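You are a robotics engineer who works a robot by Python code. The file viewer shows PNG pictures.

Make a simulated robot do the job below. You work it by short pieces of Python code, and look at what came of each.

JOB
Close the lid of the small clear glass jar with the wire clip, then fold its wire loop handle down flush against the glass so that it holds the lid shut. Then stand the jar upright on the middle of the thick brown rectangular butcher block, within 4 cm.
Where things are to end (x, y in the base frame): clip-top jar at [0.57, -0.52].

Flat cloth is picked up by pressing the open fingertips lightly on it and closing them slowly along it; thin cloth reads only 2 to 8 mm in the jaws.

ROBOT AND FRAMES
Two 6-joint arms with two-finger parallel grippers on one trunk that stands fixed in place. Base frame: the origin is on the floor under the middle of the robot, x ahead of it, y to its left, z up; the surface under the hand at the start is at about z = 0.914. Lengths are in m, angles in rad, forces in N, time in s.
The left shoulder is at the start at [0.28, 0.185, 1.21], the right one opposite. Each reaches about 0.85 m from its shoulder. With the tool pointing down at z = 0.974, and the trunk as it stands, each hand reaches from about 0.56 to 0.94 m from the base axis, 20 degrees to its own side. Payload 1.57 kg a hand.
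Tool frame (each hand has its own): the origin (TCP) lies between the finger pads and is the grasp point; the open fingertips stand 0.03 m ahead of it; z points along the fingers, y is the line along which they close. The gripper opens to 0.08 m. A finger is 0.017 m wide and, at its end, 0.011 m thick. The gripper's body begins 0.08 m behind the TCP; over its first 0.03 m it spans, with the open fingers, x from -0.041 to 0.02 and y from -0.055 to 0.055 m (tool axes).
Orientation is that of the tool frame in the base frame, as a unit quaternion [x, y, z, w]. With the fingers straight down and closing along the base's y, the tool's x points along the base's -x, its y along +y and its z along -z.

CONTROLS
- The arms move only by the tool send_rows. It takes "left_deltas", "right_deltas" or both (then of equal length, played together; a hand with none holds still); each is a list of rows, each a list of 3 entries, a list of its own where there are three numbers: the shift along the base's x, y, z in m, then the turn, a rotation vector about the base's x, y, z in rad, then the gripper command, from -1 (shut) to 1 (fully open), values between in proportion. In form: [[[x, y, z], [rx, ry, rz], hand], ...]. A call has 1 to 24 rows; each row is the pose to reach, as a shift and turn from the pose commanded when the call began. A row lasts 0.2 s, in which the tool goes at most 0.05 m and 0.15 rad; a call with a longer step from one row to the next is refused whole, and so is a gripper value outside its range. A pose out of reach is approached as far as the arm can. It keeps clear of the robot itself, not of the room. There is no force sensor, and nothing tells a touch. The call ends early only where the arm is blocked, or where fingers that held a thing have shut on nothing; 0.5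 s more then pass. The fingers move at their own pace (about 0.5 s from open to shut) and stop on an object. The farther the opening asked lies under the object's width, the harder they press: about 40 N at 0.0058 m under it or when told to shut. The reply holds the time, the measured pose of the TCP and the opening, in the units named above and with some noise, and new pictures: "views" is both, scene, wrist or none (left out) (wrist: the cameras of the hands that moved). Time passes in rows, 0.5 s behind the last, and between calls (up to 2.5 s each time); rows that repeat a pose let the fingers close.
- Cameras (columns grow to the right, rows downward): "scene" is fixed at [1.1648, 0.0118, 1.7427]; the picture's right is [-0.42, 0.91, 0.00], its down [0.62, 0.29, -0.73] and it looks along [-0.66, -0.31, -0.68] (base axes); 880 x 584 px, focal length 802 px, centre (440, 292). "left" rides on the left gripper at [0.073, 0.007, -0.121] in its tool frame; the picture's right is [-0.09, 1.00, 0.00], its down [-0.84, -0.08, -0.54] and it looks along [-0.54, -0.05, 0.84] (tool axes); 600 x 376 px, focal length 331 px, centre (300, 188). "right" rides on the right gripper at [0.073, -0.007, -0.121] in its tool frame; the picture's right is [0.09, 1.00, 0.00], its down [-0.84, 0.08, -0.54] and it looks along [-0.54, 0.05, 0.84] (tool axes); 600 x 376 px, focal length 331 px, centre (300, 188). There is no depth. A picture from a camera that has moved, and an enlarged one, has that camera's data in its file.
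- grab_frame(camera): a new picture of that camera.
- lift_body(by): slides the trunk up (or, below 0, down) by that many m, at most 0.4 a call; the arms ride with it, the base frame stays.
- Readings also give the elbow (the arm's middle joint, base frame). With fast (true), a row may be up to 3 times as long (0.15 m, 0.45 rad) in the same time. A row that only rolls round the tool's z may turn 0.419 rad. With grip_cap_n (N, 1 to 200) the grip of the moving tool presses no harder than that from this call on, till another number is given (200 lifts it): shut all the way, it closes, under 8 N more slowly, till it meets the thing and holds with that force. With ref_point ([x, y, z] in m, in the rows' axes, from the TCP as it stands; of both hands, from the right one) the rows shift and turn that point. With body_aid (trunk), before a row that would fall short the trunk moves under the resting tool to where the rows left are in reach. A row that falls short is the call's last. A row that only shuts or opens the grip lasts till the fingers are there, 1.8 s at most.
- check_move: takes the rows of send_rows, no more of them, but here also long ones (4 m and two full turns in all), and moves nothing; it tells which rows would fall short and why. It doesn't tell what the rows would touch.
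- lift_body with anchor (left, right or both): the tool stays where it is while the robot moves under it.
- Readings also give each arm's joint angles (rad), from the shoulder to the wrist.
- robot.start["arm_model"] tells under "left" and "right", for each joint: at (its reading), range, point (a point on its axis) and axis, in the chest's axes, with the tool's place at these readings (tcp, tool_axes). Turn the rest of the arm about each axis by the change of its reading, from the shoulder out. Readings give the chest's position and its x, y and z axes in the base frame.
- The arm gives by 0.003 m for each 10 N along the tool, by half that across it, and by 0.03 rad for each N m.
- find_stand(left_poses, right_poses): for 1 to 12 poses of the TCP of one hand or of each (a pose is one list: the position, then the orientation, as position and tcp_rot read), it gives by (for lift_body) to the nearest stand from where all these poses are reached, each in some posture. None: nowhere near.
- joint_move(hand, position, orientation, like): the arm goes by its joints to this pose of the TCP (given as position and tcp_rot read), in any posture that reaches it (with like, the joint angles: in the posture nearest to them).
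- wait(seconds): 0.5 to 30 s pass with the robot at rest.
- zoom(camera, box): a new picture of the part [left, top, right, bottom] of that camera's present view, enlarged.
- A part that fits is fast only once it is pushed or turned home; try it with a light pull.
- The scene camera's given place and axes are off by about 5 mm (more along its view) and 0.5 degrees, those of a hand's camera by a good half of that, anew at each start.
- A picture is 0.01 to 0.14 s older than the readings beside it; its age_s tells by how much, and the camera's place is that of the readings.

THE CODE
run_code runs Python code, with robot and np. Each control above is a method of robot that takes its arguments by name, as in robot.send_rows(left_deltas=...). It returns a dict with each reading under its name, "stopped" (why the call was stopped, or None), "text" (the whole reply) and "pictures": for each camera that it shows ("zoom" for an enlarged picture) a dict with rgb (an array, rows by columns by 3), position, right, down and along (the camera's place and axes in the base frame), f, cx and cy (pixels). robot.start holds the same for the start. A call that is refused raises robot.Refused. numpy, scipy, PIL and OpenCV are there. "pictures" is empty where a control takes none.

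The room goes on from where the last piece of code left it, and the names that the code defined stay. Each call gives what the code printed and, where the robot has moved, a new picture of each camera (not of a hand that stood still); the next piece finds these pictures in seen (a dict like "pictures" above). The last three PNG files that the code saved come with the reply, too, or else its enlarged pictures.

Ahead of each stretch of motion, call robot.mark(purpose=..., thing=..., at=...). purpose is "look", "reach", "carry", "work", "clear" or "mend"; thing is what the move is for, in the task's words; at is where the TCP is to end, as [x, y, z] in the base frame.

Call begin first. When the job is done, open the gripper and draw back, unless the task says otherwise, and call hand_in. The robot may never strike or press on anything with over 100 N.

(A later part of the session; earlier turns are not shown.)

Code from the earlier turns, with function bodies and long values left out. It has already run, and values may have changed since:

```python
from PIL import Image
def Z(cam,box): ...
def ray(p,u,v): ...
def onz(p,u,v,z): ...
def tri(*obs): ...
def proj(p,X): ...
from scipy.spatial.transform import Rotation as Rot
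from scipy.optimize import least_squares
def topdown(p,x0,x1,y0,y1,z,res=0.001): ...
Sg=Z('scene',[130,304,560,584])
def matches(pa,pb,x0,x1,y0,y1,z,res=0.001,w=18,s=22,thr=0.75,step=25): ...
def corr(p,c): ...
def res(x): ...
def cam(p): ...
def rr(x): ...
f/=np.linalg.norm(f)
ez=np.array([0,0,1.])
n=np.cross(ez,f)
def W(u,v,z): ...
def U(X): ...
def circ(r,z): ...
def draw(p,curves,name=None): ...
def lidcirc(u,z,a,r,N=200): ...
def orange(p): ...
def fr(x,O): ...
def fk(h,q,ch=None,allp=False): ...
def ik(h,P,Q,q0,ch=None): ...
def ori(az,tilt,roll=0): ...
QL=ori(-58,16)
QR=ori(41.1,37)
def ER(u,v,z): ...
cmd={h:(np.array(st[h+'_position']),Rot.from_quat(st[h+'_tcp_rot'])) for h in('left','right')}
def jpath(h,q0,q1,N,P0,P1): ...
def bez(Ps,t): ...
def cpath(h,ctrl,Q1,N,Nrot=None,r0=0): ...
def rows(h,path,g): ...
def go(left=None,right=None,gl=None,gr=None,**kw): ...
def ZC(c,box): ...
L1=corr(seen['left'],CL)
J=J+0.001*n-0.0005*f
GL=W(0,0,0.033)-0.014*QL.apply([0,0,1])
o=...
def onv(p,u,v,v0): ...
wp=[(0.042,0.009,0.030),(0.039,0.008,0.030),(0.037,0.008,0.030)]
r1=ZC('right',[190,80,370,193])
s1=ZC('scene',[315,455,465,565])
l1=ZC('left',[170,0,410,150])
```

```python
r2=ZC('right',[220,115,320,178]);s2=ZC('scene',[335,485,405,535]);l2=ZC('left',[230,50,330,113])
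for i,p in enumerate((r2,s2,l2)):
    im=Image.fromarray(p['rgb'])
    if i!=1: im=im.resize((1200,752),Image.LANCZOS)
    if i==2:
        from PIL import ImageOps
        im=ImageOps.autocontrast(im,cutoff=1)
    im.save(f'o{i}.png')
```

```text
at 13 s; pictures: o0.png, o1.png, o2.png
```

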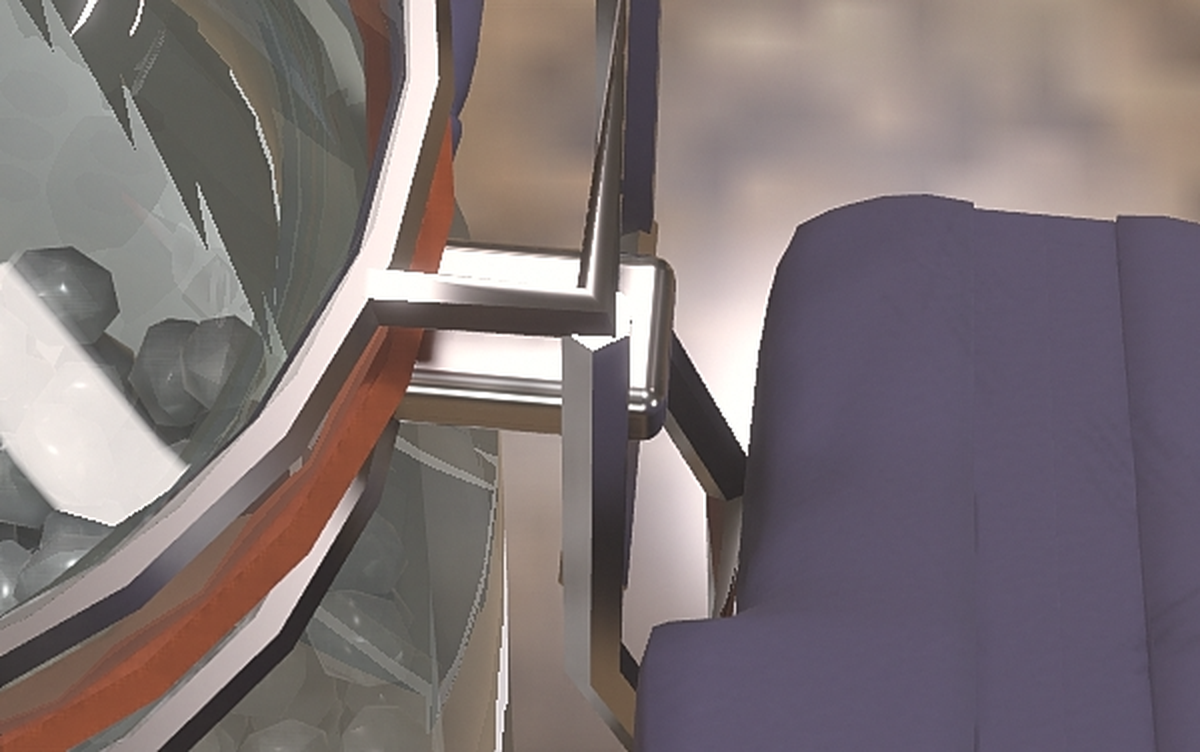

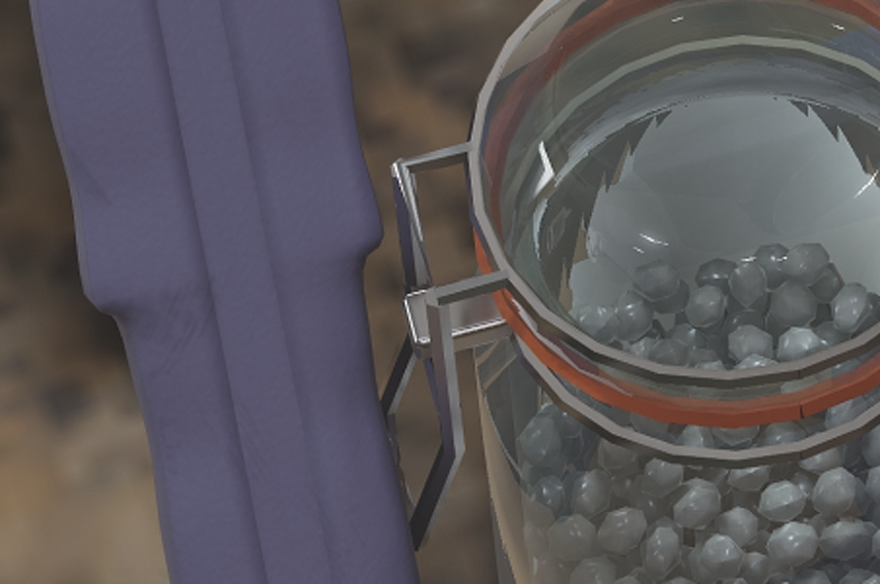

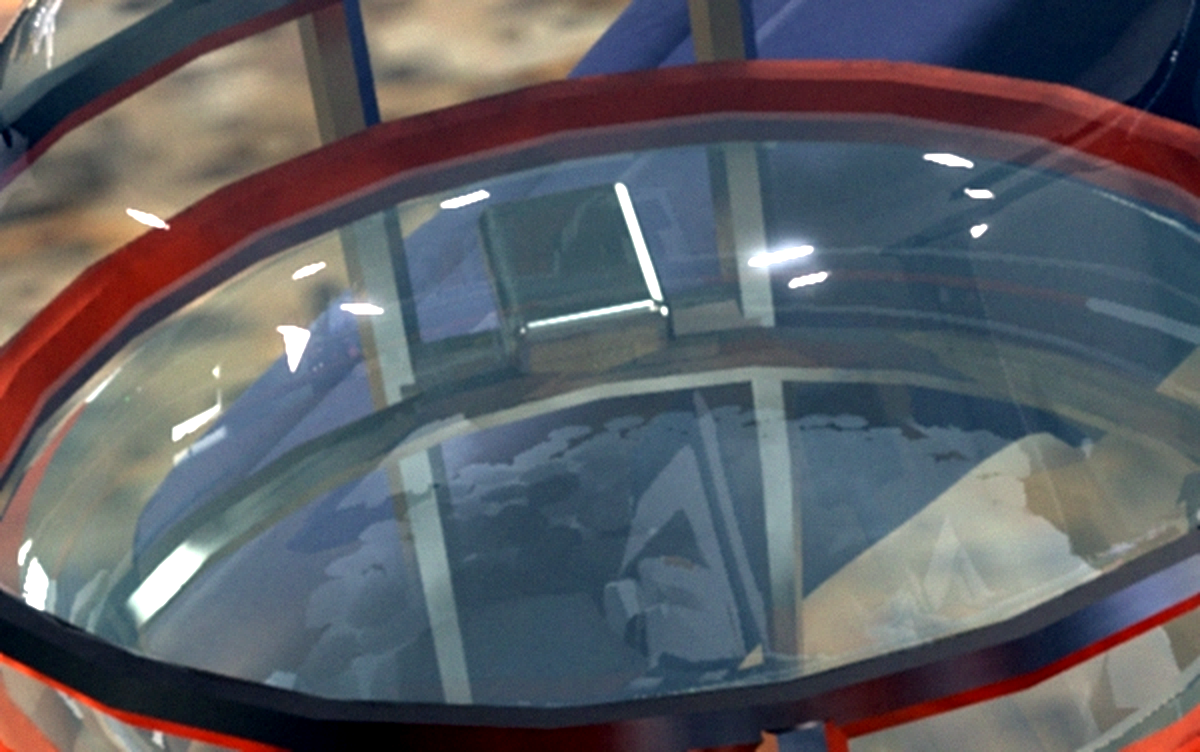

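```python
dJ=np.array([0.7403,-0.2201,0])-np.array([0.7438,-0.2237,0]);du,dv=dJ@f,dJ@n;print(du,dv)
A=[onv(s2,*uv,0.0071+dv)-[du,dv,0] for uv in((437,300),(456,452),(420,543))];print(A,np.degrees(np.arctan2(A[1][0]-A[0][0],A[0][2]-A[1][2])))
B=[onv(r2,u/2,v/2,-0.0071+dv+0.0005)-[du,dv,0] for u,v in((596,320),(593,575),(593,680))];print(B,np.degrees(np.arctan2(B[2][0]-B[0][0],B[0][2]-B[2][2])))
B=[onv(r2,u/2,v/2,0.0071+dv+0.0005)-[du,dv,0] for u,v in((628,240),(735,485))];print(B)
print('catch near top/bottom',onv(r2,665/2,408/2,-0.003+dv)-[du,dv,0],onv(r2,660/2,438/2,-0.003+dv)-[du,dv,0],'glass',onv(r2,505/2,600/2,-0.005)-[du,dv,0])
```

```text
-0.00501372091427542 -0.00026944868483219474
[array([0.0316, 0.0071, 0.0818]), array([0.0313, 0.0071, 0.0562]), array([0.0356, 0.0071, 0.0424])] -0.5871885112019637
[array([ 0.03  , -0.0066,  0.0784]), array([ 0.0299, -0.0066,  0.0602]), array([ 0.0299, -0.0066,  0.0511])] -0.299437397882734
[array([0.0299, 0.0076, 0.0581]), array([0.0344, 0.0076, 0.0389])]
catch near top/bottom [ 0.032 -0.003  0.066] [ 0.0318 -0.003   0.0638] glass [ 0.0266 -0.0047  0.0533]
at 13 s; pictures: none, as the robot has not moved
```

```python
wp=[(0.045,0.008,0.030),(0.053,0.004,0.034),(0.056,-0.012,0.05),(0.054,-0.035,0.075)]
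robot.mark(purpose='clear',thing='wire loop handle',at=ER(*wp[-1]).tolist())
r=go(right=[(ER(*p),QR) for p in wp],gr=-1)
r1=ZC('right',[110,0,350,150]);s1=ZC('scene',[315,455,465,565]);l1=ZC('left',[170,0,410,150])
for i,p in enumerate((r1,s1,l1)): Image.fromarray(p['rgb']).save(f'o{i}.png')
```

```text
t: 14.1
left_position: [0.7432, -0.2222, 0.9519]
left_tcp_rot: [0.699, -0.388, 0.526, 0.29]
left_finger_gap: 0.0499
left_joint angles: [-0.571, 1.213, 0.0, 1.724, 2.667, 1.107, 0.096]
left_elbow: [0.5495, 0.0114, 1.2922]
right_position: [0.7466, -0.3098, 1.0127]
right_tcp_rot: [0.837, 0.316, 0.419, -0.158]
right_finger_gap: 0.0
right_joint angles: [0.634, 0.834, 0.0, 1.92, 1.485, 0.899, 0.489]
right_elbow: [0.4951, -0.3429, 1.4045]
right joints allow a turn about the tool's z of: [2.443, -3.491]
trunk travel left (down, up): [-0.805, 0.185]
chest position: [0.28, -0.0, 1.2084]
chest axes: [[1.0, 0.0001, -0.0001], [-0.0001, 1.0, 0.0001], [0.0001, -0.0001, 1.0]]
left err [0.0003 0.0006 0.001 ] [ 0.0039 -0.0008  0.0009]
right err [ 0.0017  0.0005 -0.0011] [ 0.0018 -0.0025  0.0045]
at 14 s; pictures: scene, right, left, o0.png, o1.png, o2.png
```

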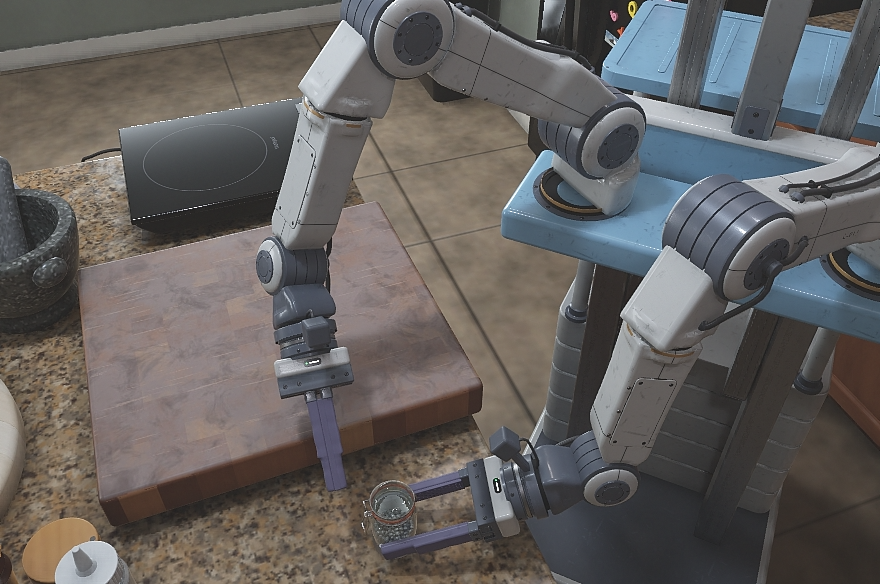

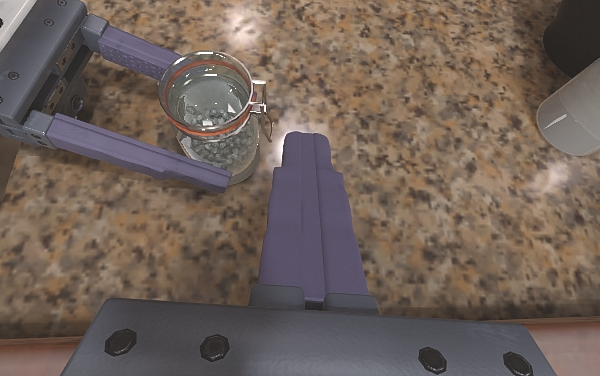

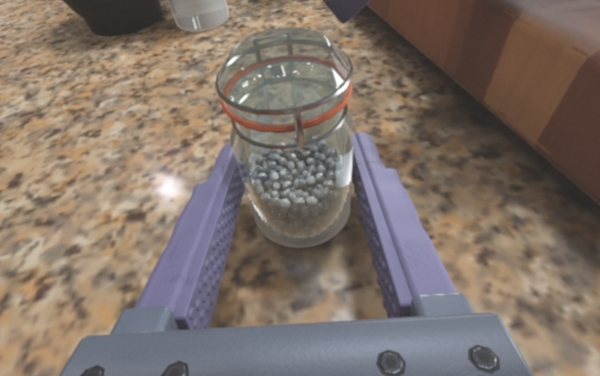

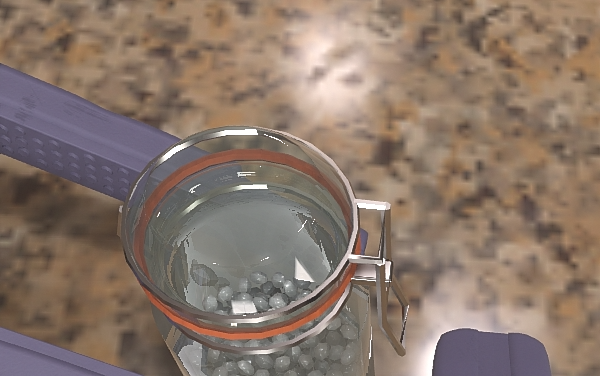

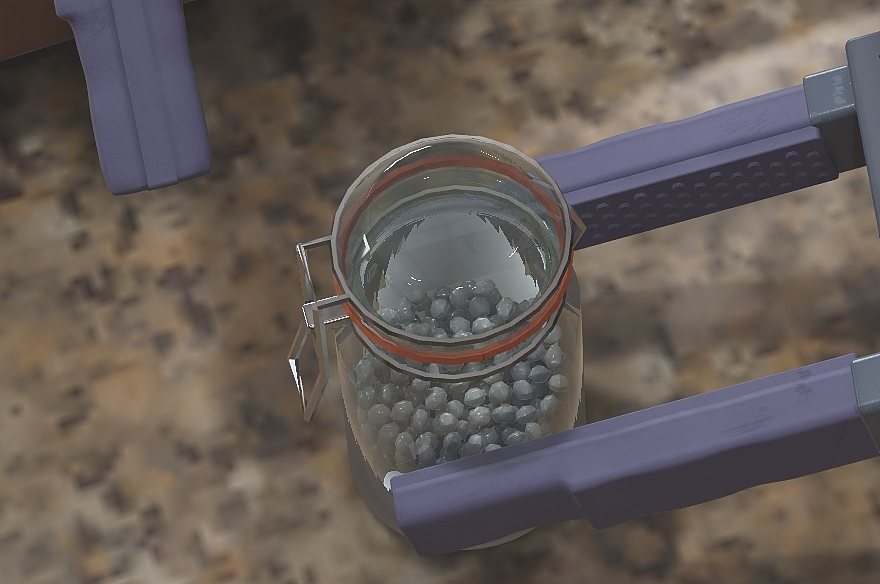

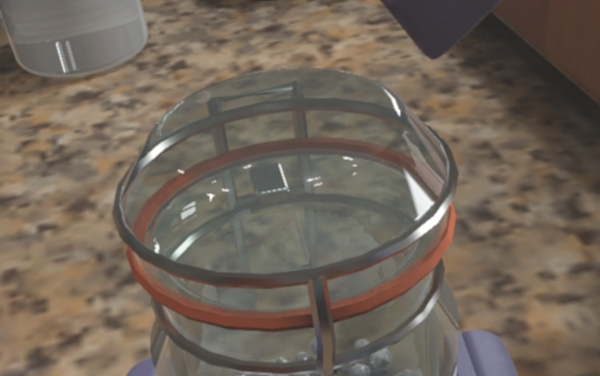

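```python
TGT=np.array([0.571,-0.519,0.9847])
Rz=Rot.from_rotvec([0,0,np.radians(-21)]);QL2=Rz*QL
PL2=TGT+Rz.apply(GL-J);over=PL2+0.018*ez
N=15
ease=lambda t:0.5*t+0.5*(3*t*t-2*t**3)
P0,Q0=cmd['left']
ctrl=[P0,P0+0.15*ez,P0+[-0.02,-0.04,0.13],over+[0.0,0.02,0.045],over]
pL=[(bez(ctrl,ease(i/N)),Rot.from_rotvec([0,0,np.radians(-21)*ease(np.clip((i-2)/(N-4),0,1))])*QL) for i in range(1,N+1)]
P0,Q0=cmd['right'];QR2=ori(-5,58);PR2=np.array([0.45,-0.62,1.25]);rv=(QR2*Q0.inv()).as_rotvec()
pR=[(bez([P0,np.array([0.62,-0.47,1.17]),PR2],min(1,i/12)),Rot.from_rotvec(rv*min(1,i/12))*Q0) for i in range(1,N+1)]
qs={'left':r['left_joint angles'],'right':r['right_joint angles']}
prev=[cmd['left'][0],cmd['right'][0]]
for a_,b_ in zip(pL,pR):
    o=[];SK=[]
    for k,(h,(P,Q)) in enumerate((('left',a_),('right',b_))):
        qs[h],e=ik(h,P,Q,qs[h]);_,_,Ps=fk(h,qs[h],allp=True);ch=[Ps[1],Ps[3],Ps[4],Ps[5],P+Q.apply([0,0,.04])]
        SK.append(np.vstack([np.linspace(x,y,12) for x,y in zip(ch,ch[1:])]));o+=[np.round(qs[h],2),round(np.linalg.norm(P-prev[k]),3)];prev[k]=P
    print(*o,'arms',round(np.linalg.norm(SK[0][:,None]-SK[1][None],axis=2).min(),3),'jar v,zb',np.round([U(a_[0])[1],a_[0][2]-0.037],3))
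print(robot.check_move(left_deltas=rows('left',pL,-1),right_deltas=rows('right',pR,1))['text'])
```

```text
[-0.57  1.15  0.    1.77  2.66  1.09  0.11] 0.022 [0.7  0.73 0.   1.98 1.42 0.88 0.58] 0.042 arms 0.082 jar v,zb [0.002 0.936]
[-0.58  1.08 -0.    1.81  2.66  1.06  0.12] 0.025 [0.78 0.64 0.   2.01 1.34 0.87 0.67] 0.042 arms 0.108 jar v,zb [-0.     0.961]
[-0.58  1.02 -0.    1.83  2.63  1.03  0.15] 0.024 [ 0.85  0.56 -0.    2.03  1.26  0.87  0.77] 0.042 arms 0.133 jar v,zb [-0.006  0.984]
[-0.6   0.96  0.    1.84  2.6   1.    0.18] 0.023 [0.92 0.49 0.   2.03 1.17 0.88 0.88] 0.041 arms 0.156 jar v,zb [-0.016  1.004]
[-0.62  0.93  0.    1.84  2.58  0.96  0.21] 0.024 [0.99 0.43 0.   2.02 1.07 0.9  0.99] 0.041 arms 0.173 jar v,zb [-0.033  1.02 ]
[-0.67  0.91 -0.    1.82  2.57  0.93  0.23] 0.028 [1.06 0.38 0.   1.99 0.99 0.93 1.09] 0.041 arms 0.185 jar v,zb [-0.058  1.031]
[-0.72  0.9  -0.    1.79  2.58  0.9   0.24] 0.034 [ 1.13  0.34 -0.    1.95  0.91  0.96  1.19] 0.041 arms 0.191 jar v,zb [-0.091  1.037]
[-0.79  0.92 -0.    1.74  2.6   0.86  0.25] 0.04 [1.2  0.32 0.   1.9  0.83 1.   1.28] 0.04 arms 0.194 jar v,zb [-0.129  1.04 ]
[-0.87  0.95 -0.    1.67  2.62  0.82  0.26] 0.043 [1.27 0.31 0.   1.83 0.76 1.04 1.36] 0.04 arms 0.197 jar v,zb [-0.171  1.039]
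[-0.94  0.99  0.    1.58  2.64  0.77  0.28] 0.043 [ 1.33  0.3  -0.    1.76  0.7   1.08  1.43] 0.04 arms 0.204 jar v,zb [-0.212  1.036]
[-1.    1.03  0.    1.49  2.65  0.72  0.29] 0.039 [ 1.39  0.31 -0.    1.68  0.65  1.12  1.49] 0.04 arms 0.216 jar v,zb [-0.249  1.031]
[-1.04  1.09  0.    1.39  2.64  0.68  0.31] 0.032 [1.45 0.34 0.   1.58 0.6  1.17 1.55] 0.04 arms 0.201 jar v,zb [-0.279  1.024]
[-1.07  1.13 -0.    1.31  2.63  0.64  0.33] 0.023 [1.45 0.34 0.   1.58 0.6  1.17 1.55] 0.0 arms 0.19 jar v,zb [-0.3    1.017]
[-1.09  1.17  0.    1.25  2.65  0.62  0.33] 0.015 [1.45 0.34 0.   1.58 0.6  1.17 1.55] 0.0 arms 0.182 jar v,zb [-0.311  1.009]
[-1.09  1.2  -0.    1.22  2.65  0.61  0.33] 0.008 [1.45 0.34 0.   1.58 0.6  1.17 1.55] 0.0 arms 0.179 jar v,zb [-0.315  1.003]
every row is in reach
at 14 s; pictures: scene
```

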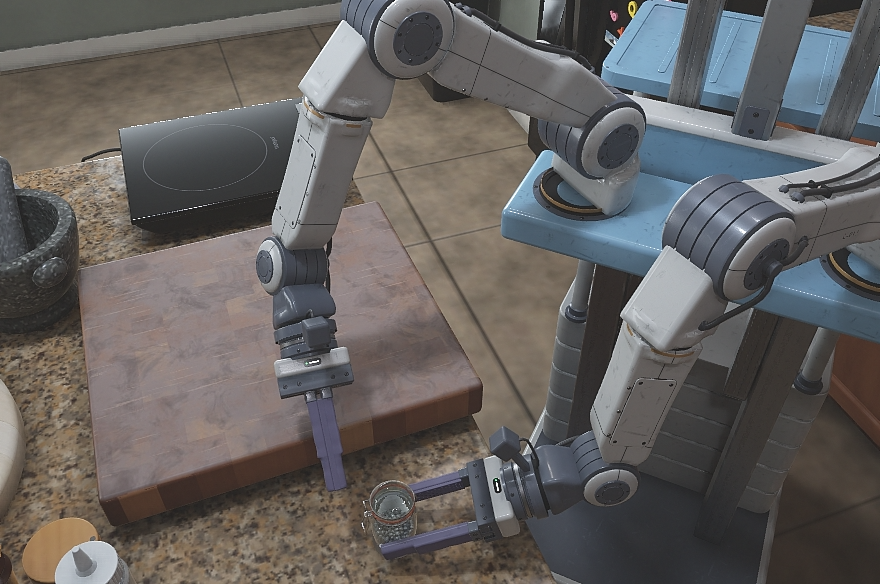

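```python
robot.mark(purpose='carry',thing='clip-top jar',at=PL2.tolist())
r=go(pL,pR,-1,np.clip(-1+0.3*(np.arange(N)-2),-1,1))
Lc=ZC('left',[0,0,600,376]);Rc=ZC('right',[0,0,600,376]);Sc=ZC('scene',[70,200,490,530])
def top_z(pa,pb,box):
    m=matches(pa,pb,*box,0.9847,res=0.001,w=22,s=14,thr=0.65,step=15)
    X=np.array([tri((pa,*a),(pb,*b))[0] for a,b,_,_ in m]);return len(m),(np.percentile(X[:,2],[20,50,80]) if len(m) else None)
print(top_z(Sc,Lc,(0.35,0.85,-0.82,-0.4)),top_z(Sc,Rc,(0.35,0.85,-0.82,-0.4)),top_z(Rc,Lc,(0.35,0.85,-0.82,-0.4)))
Image.fromarray(Sc['rgb']).save('o0.png')
```

```text
t: 17.8
left_position: [0.57, -0.5053, 1.0392]
left_tcp_rot: [0.617, -0.509, 0.464, 0.381]
left_finger_gap: 0.0499
left_joint angles: [-1.096, 1.192, 0.0, 1.225, 2.658, 0.609, 0.323]
left_elbow: [0.4284, -0.0981, 1.3005]
right_position: [0.4515, -0.6191, 1.2504]
right_tcp_rot: [0.96, -0.04, 0.276, 0.011]
right_finger_gap: 0.0794
right_joint angles: [1.449, 0.335, 0.0, 1.593, 0.604, 1.161, 1.545]
right_elbow: [0.2979, -0.3241, 1.5106]
left joints allow a turn about the tool's z of: [3.316, -2.618]
right joints allow a turn about the tool's z of: [1.396, -4.538]
trunk travel left (down, up): [-0.805, 0.185]
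chest position: [0.2799, -0.0001, 1.2085]
chest axes: [[1.0, -0.0001, -0.0001], [0.0001, 1.0, 0.0002], [0.0001, -0.0002, 1.0]]
left err [ 0.0016  0.0005 -0.0004] [ 0.0041 -0.0014  0.0009]
right err [0.0015 0.0009 0.0004] [ 0.0008 -0.0014  0.0043]
(71, array([0.984 , 0.9842, 0.9844])) (103, array([0.9849, 0.9851, 0.9853])) (25, array([0.9826, 0.9829, 0.9831]))
at 18 s; pictures: scene, right, left, o0.png
```

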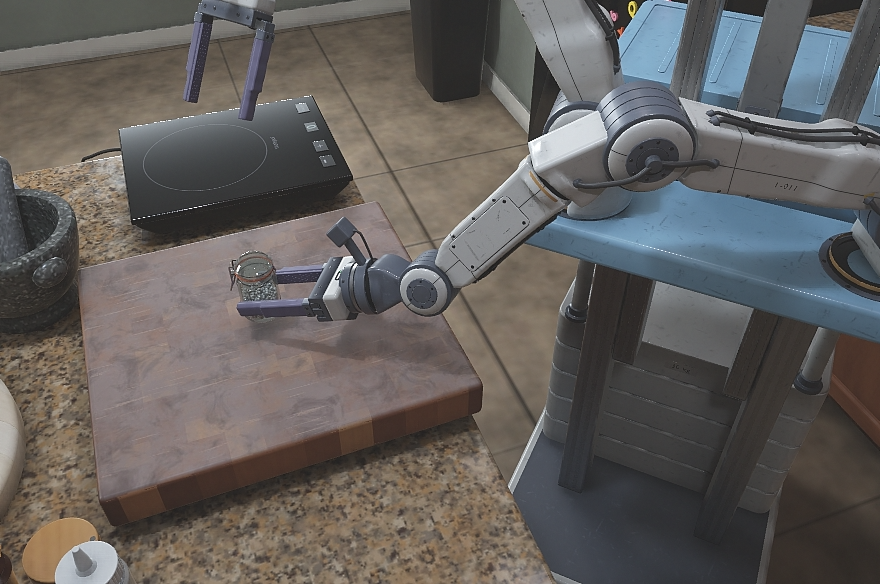

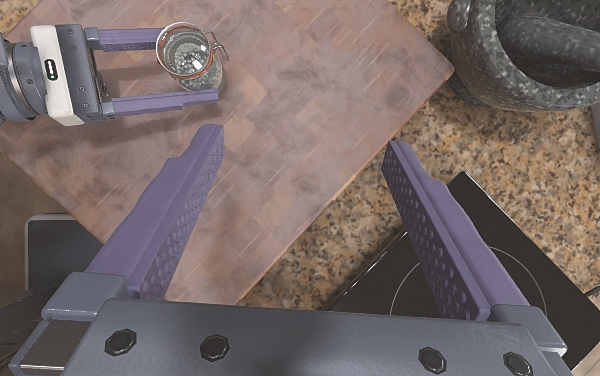

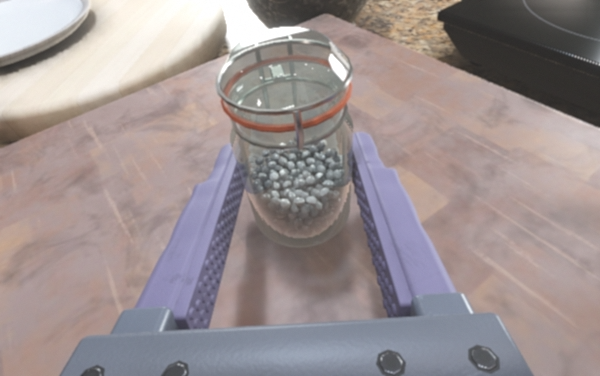

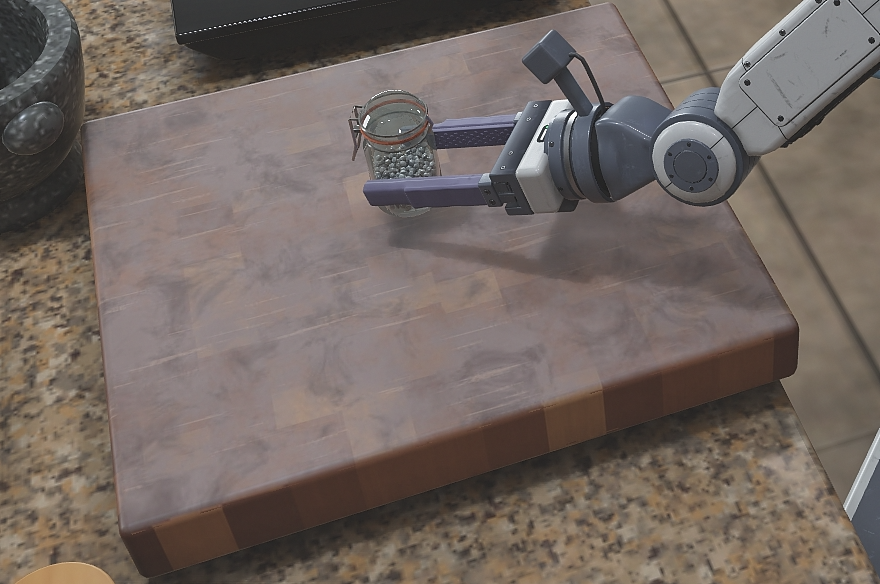

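```python
P0=cmd['left'][0];P1=P0+[-0.001,0,-0.019]
robot.mark(purpose='carry',thing='clip-top jar',at=P1.tolist())
r=go(left=[(P0+(P1-P0)*t,QL2) for t in(0.5,0.83,1)],gl=-1)
Image.fromarray(ZC('scene',[190,240,340,340])['rgb']).save('o0.png')
```

```text
t: 19.4
left_position: [0.5668, -0.5051, 1.0215]
left_tcp_rot: [0.616, -0.508, 0.465, 0.382]
left_finger_gap: 0.0499
left_joint angles: [-1.096, 1.239, 0.0, 1.197, 2.676, 0.628, 0.305]
left_elbow: [0.4288, -0.1032, 1.2829]
right_position: [0.4515, -0.6189, 1.2505]
right_tcp_rot: [0.96, -0.04, 0.276, 0.011]
right_finger_gap: 0.0794
right_joint angles: [1.449, 0.335, 0.0, 1.593, 0.604, 1.161, 1.545]
right_elbow: [0.2979, -0.3241, 1.5106]
left joints allow a turn about the tool's z of: [3.316, -2.618]
trunk travel left (down, up): [-0.805, 0.185]
chest position: [0.2799, -0.0, 1.2085]
chest axes: [[1.0, 0.0, -0.0001], [0.0, 1.0, 0.0001], [0.0001, -0.0001, 1.0]]
left err [-0.0006  0.0007  0.0009] [ 0.0002 -0.0018  0.001 ]
right err [0.0015 0.0011 0.0005] [ 0.0008 -0.0014  0.0043]
at 19 s; pictures: scene, left, o0.png
```

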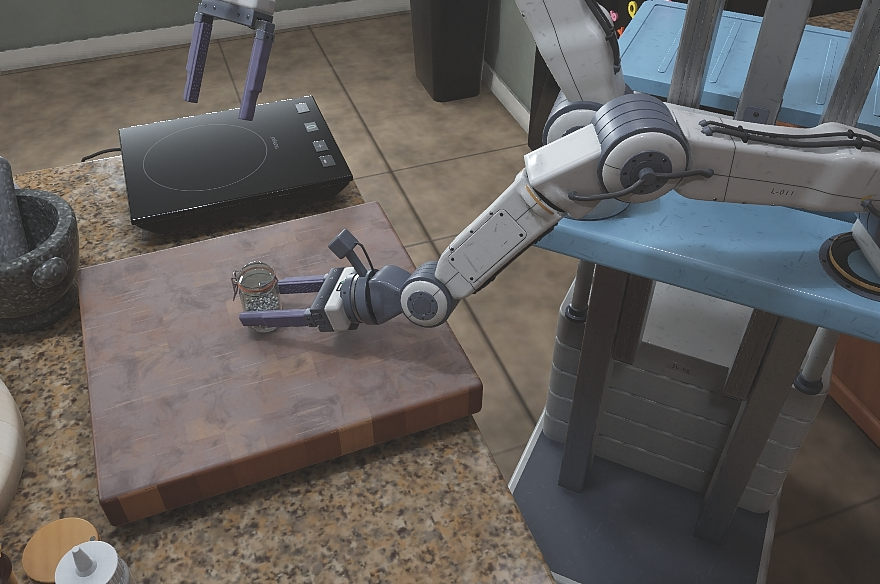

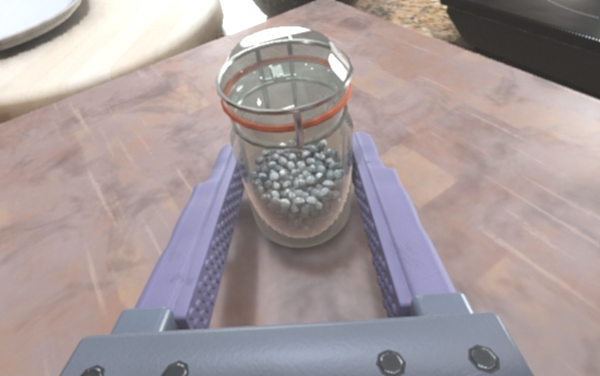

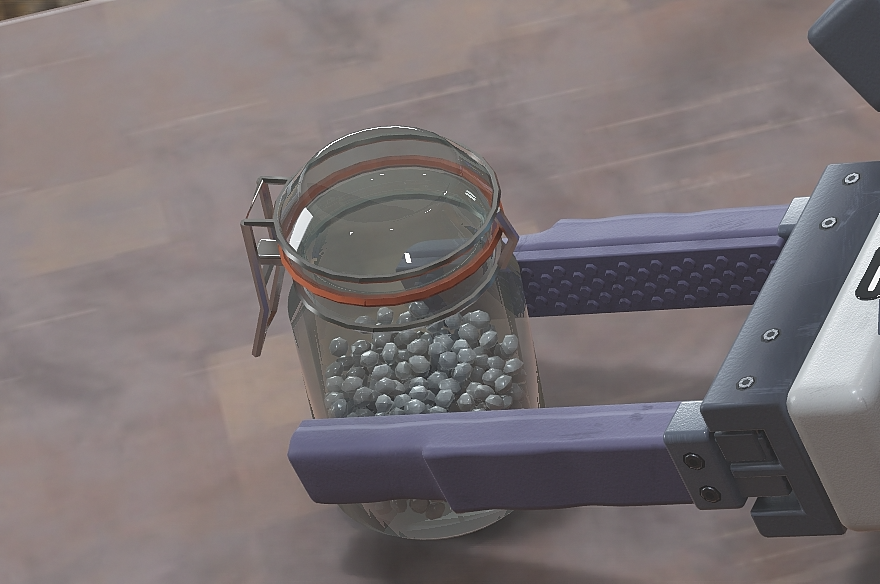

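```python
Lc=ZC('left',[0,0,600,376]);Sc=ZC('scene',[70,200,490,530])
print('block',top_z(Sc,Lc,(0.35,0.85,-0.82,-0.4)))
m=matches(Sg,L1,0.6,0.95,-0.45,-0.05,0.914,step=12,thr=0.65)
X=np.array([tri((cam(Sg),*a),(L1,*b))[0] for a,b,_,_ in m]);print('counter',len(m),np.percentile(X[:,2],[20,50,80]))
```

```text
block (80, array([0.9842, 0.9845, 0.9846]))
counter 112 [0.9117 0.9119 0.9124]
at 19 s; pictures: 064_zoom.png, 065_zoom.png
```

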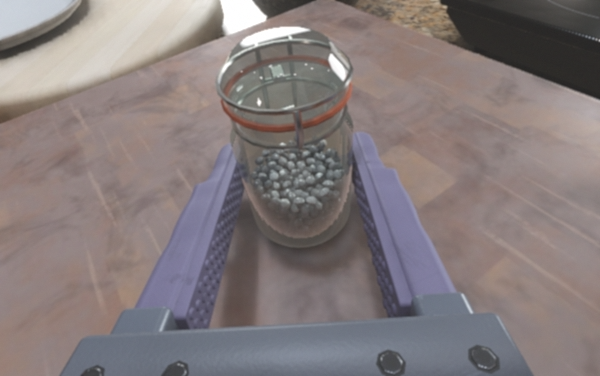

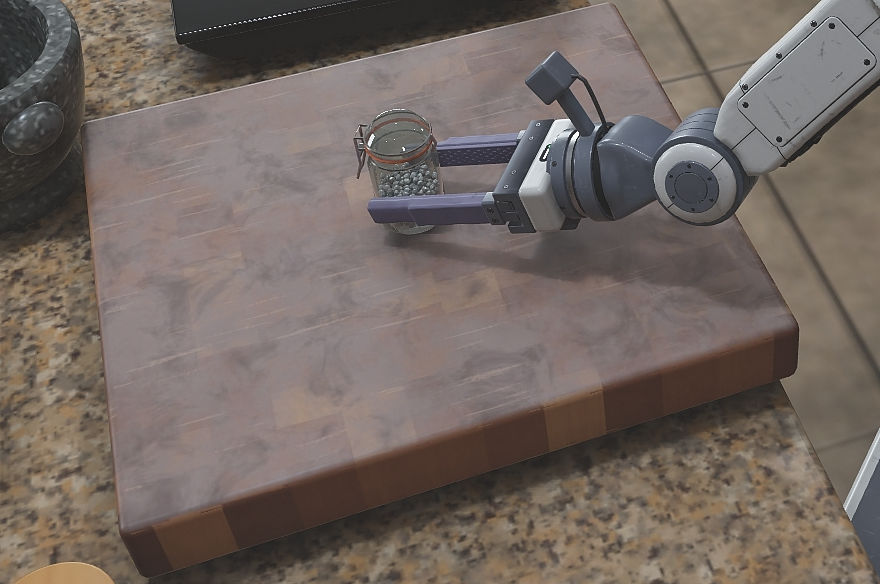

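```python
P0=cmd['left'][0];tz=QL2.apply([0,0,1])
path=[(P0-d*tz+h*ez,QL2) for d,h in((0,0),(0.02,0),(0.05,0.004),(0.085,0.015),(0.115,0.035),(0.135,0.06))]
robot.mark(purpose='clear',thing='clip-top jar',at=path[-1][0].tolist())
r=go(left=path,gl=1)
s1=ZC('scene',[190,245,340,345]);r1=ZC('right',[110,10,290,123])
Image.fromarray(s1['rgb']).save('o0.png');Image.fromarray(r1['rgb']).save('o1.png')
O=[(p,orange(p)) for p in(s1,r1)]
def ff(x): return np.concatenate([[np.linalg.norm(onz(p,*uv,x[2])[:2]-x[:2])-0.023 for uv in o] for p,o in O])
print('seal centre',least_squares(ff,[0.57,-0.52,1.058],loss='soft_l1',f_scale=0.001).x)
```

```text
t: 22.1
left_position: [0.5435, -0.3792, 1.1172]
left_tcp_rot: [0.617, -0.507, 0.466, 0.381]
left_finger_gap: 0.0797
left_joint angles: [-1.009, 0.759, 0.0, 1.911, 2.669, 0.859, 0.215]
left_elbow: [0.4155, -0.0301, 1.424]
right_position: [0.4516, -0.6189, 1.2505]
right_tcp_rot: [0.96, -0.04, 0.276, 0.011]
right_finger_gap: 0.0794
right_joint angles: [1.449, 0.335, 0.0, 1.593, 0.604, 1.161, 1.545]
right_elbow: [0.2979, -0.3241, 1.5106]
left joints allow a turn about the tool's z of: [3.142, -2.793]
trunk travel left (down, up): [-0.805, 0.185]
chest position: [0.2799, -0.0, 1.2085]
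chest axes: [[1.0, 0.0001, -0.0001], [-0.0001, 1.0, 0.0001], [0.0001, -0.0001, 1.0]]
left err [ 0.0008 -0.0008 -0.0006] [ 0.0002 -0.0024  0.0049]
right err [0.0016 0.0011 0.0005] [ 0.0008 -0.0014  0.0043]
seal centre [ 0.5704 -0.518   1.0585]
at 22 s; pictures: scene, left, o0.png, o1.png
```

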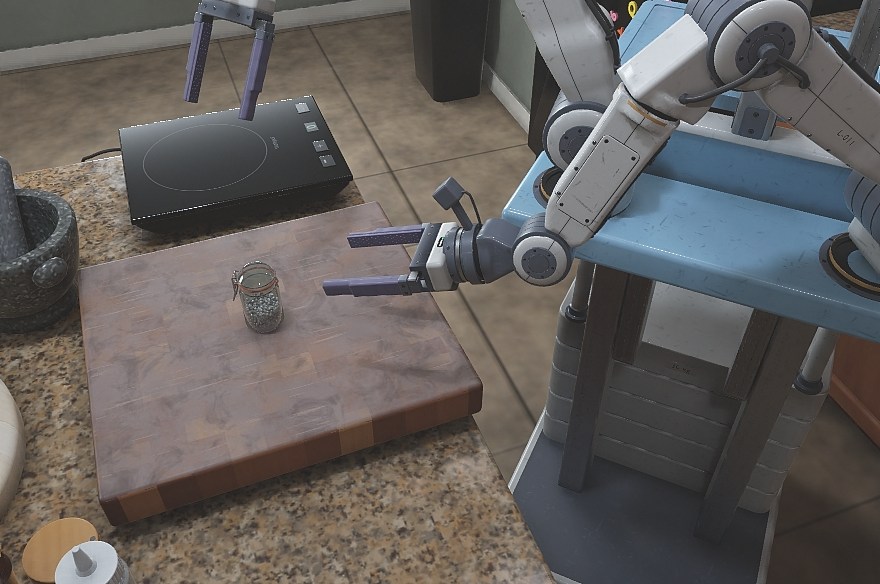

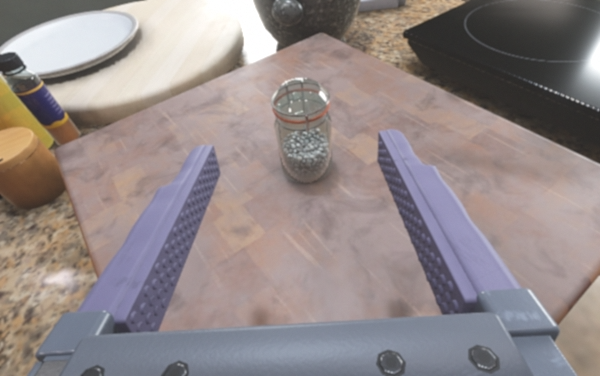

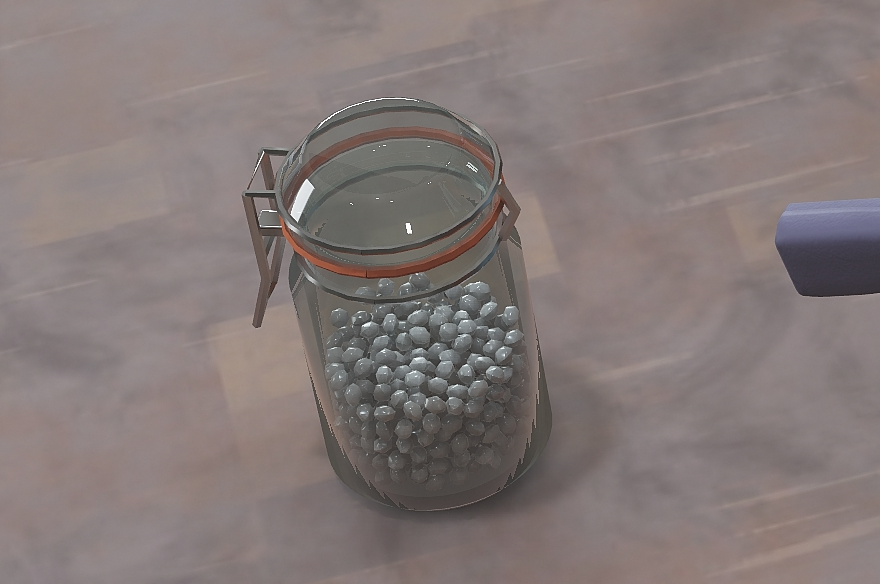

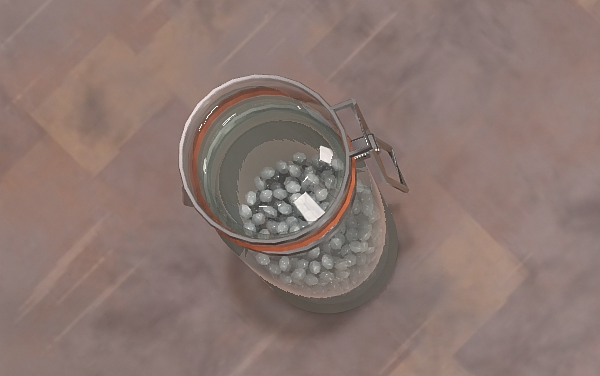

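Request:
hand_in()

```text
Handed in.
```

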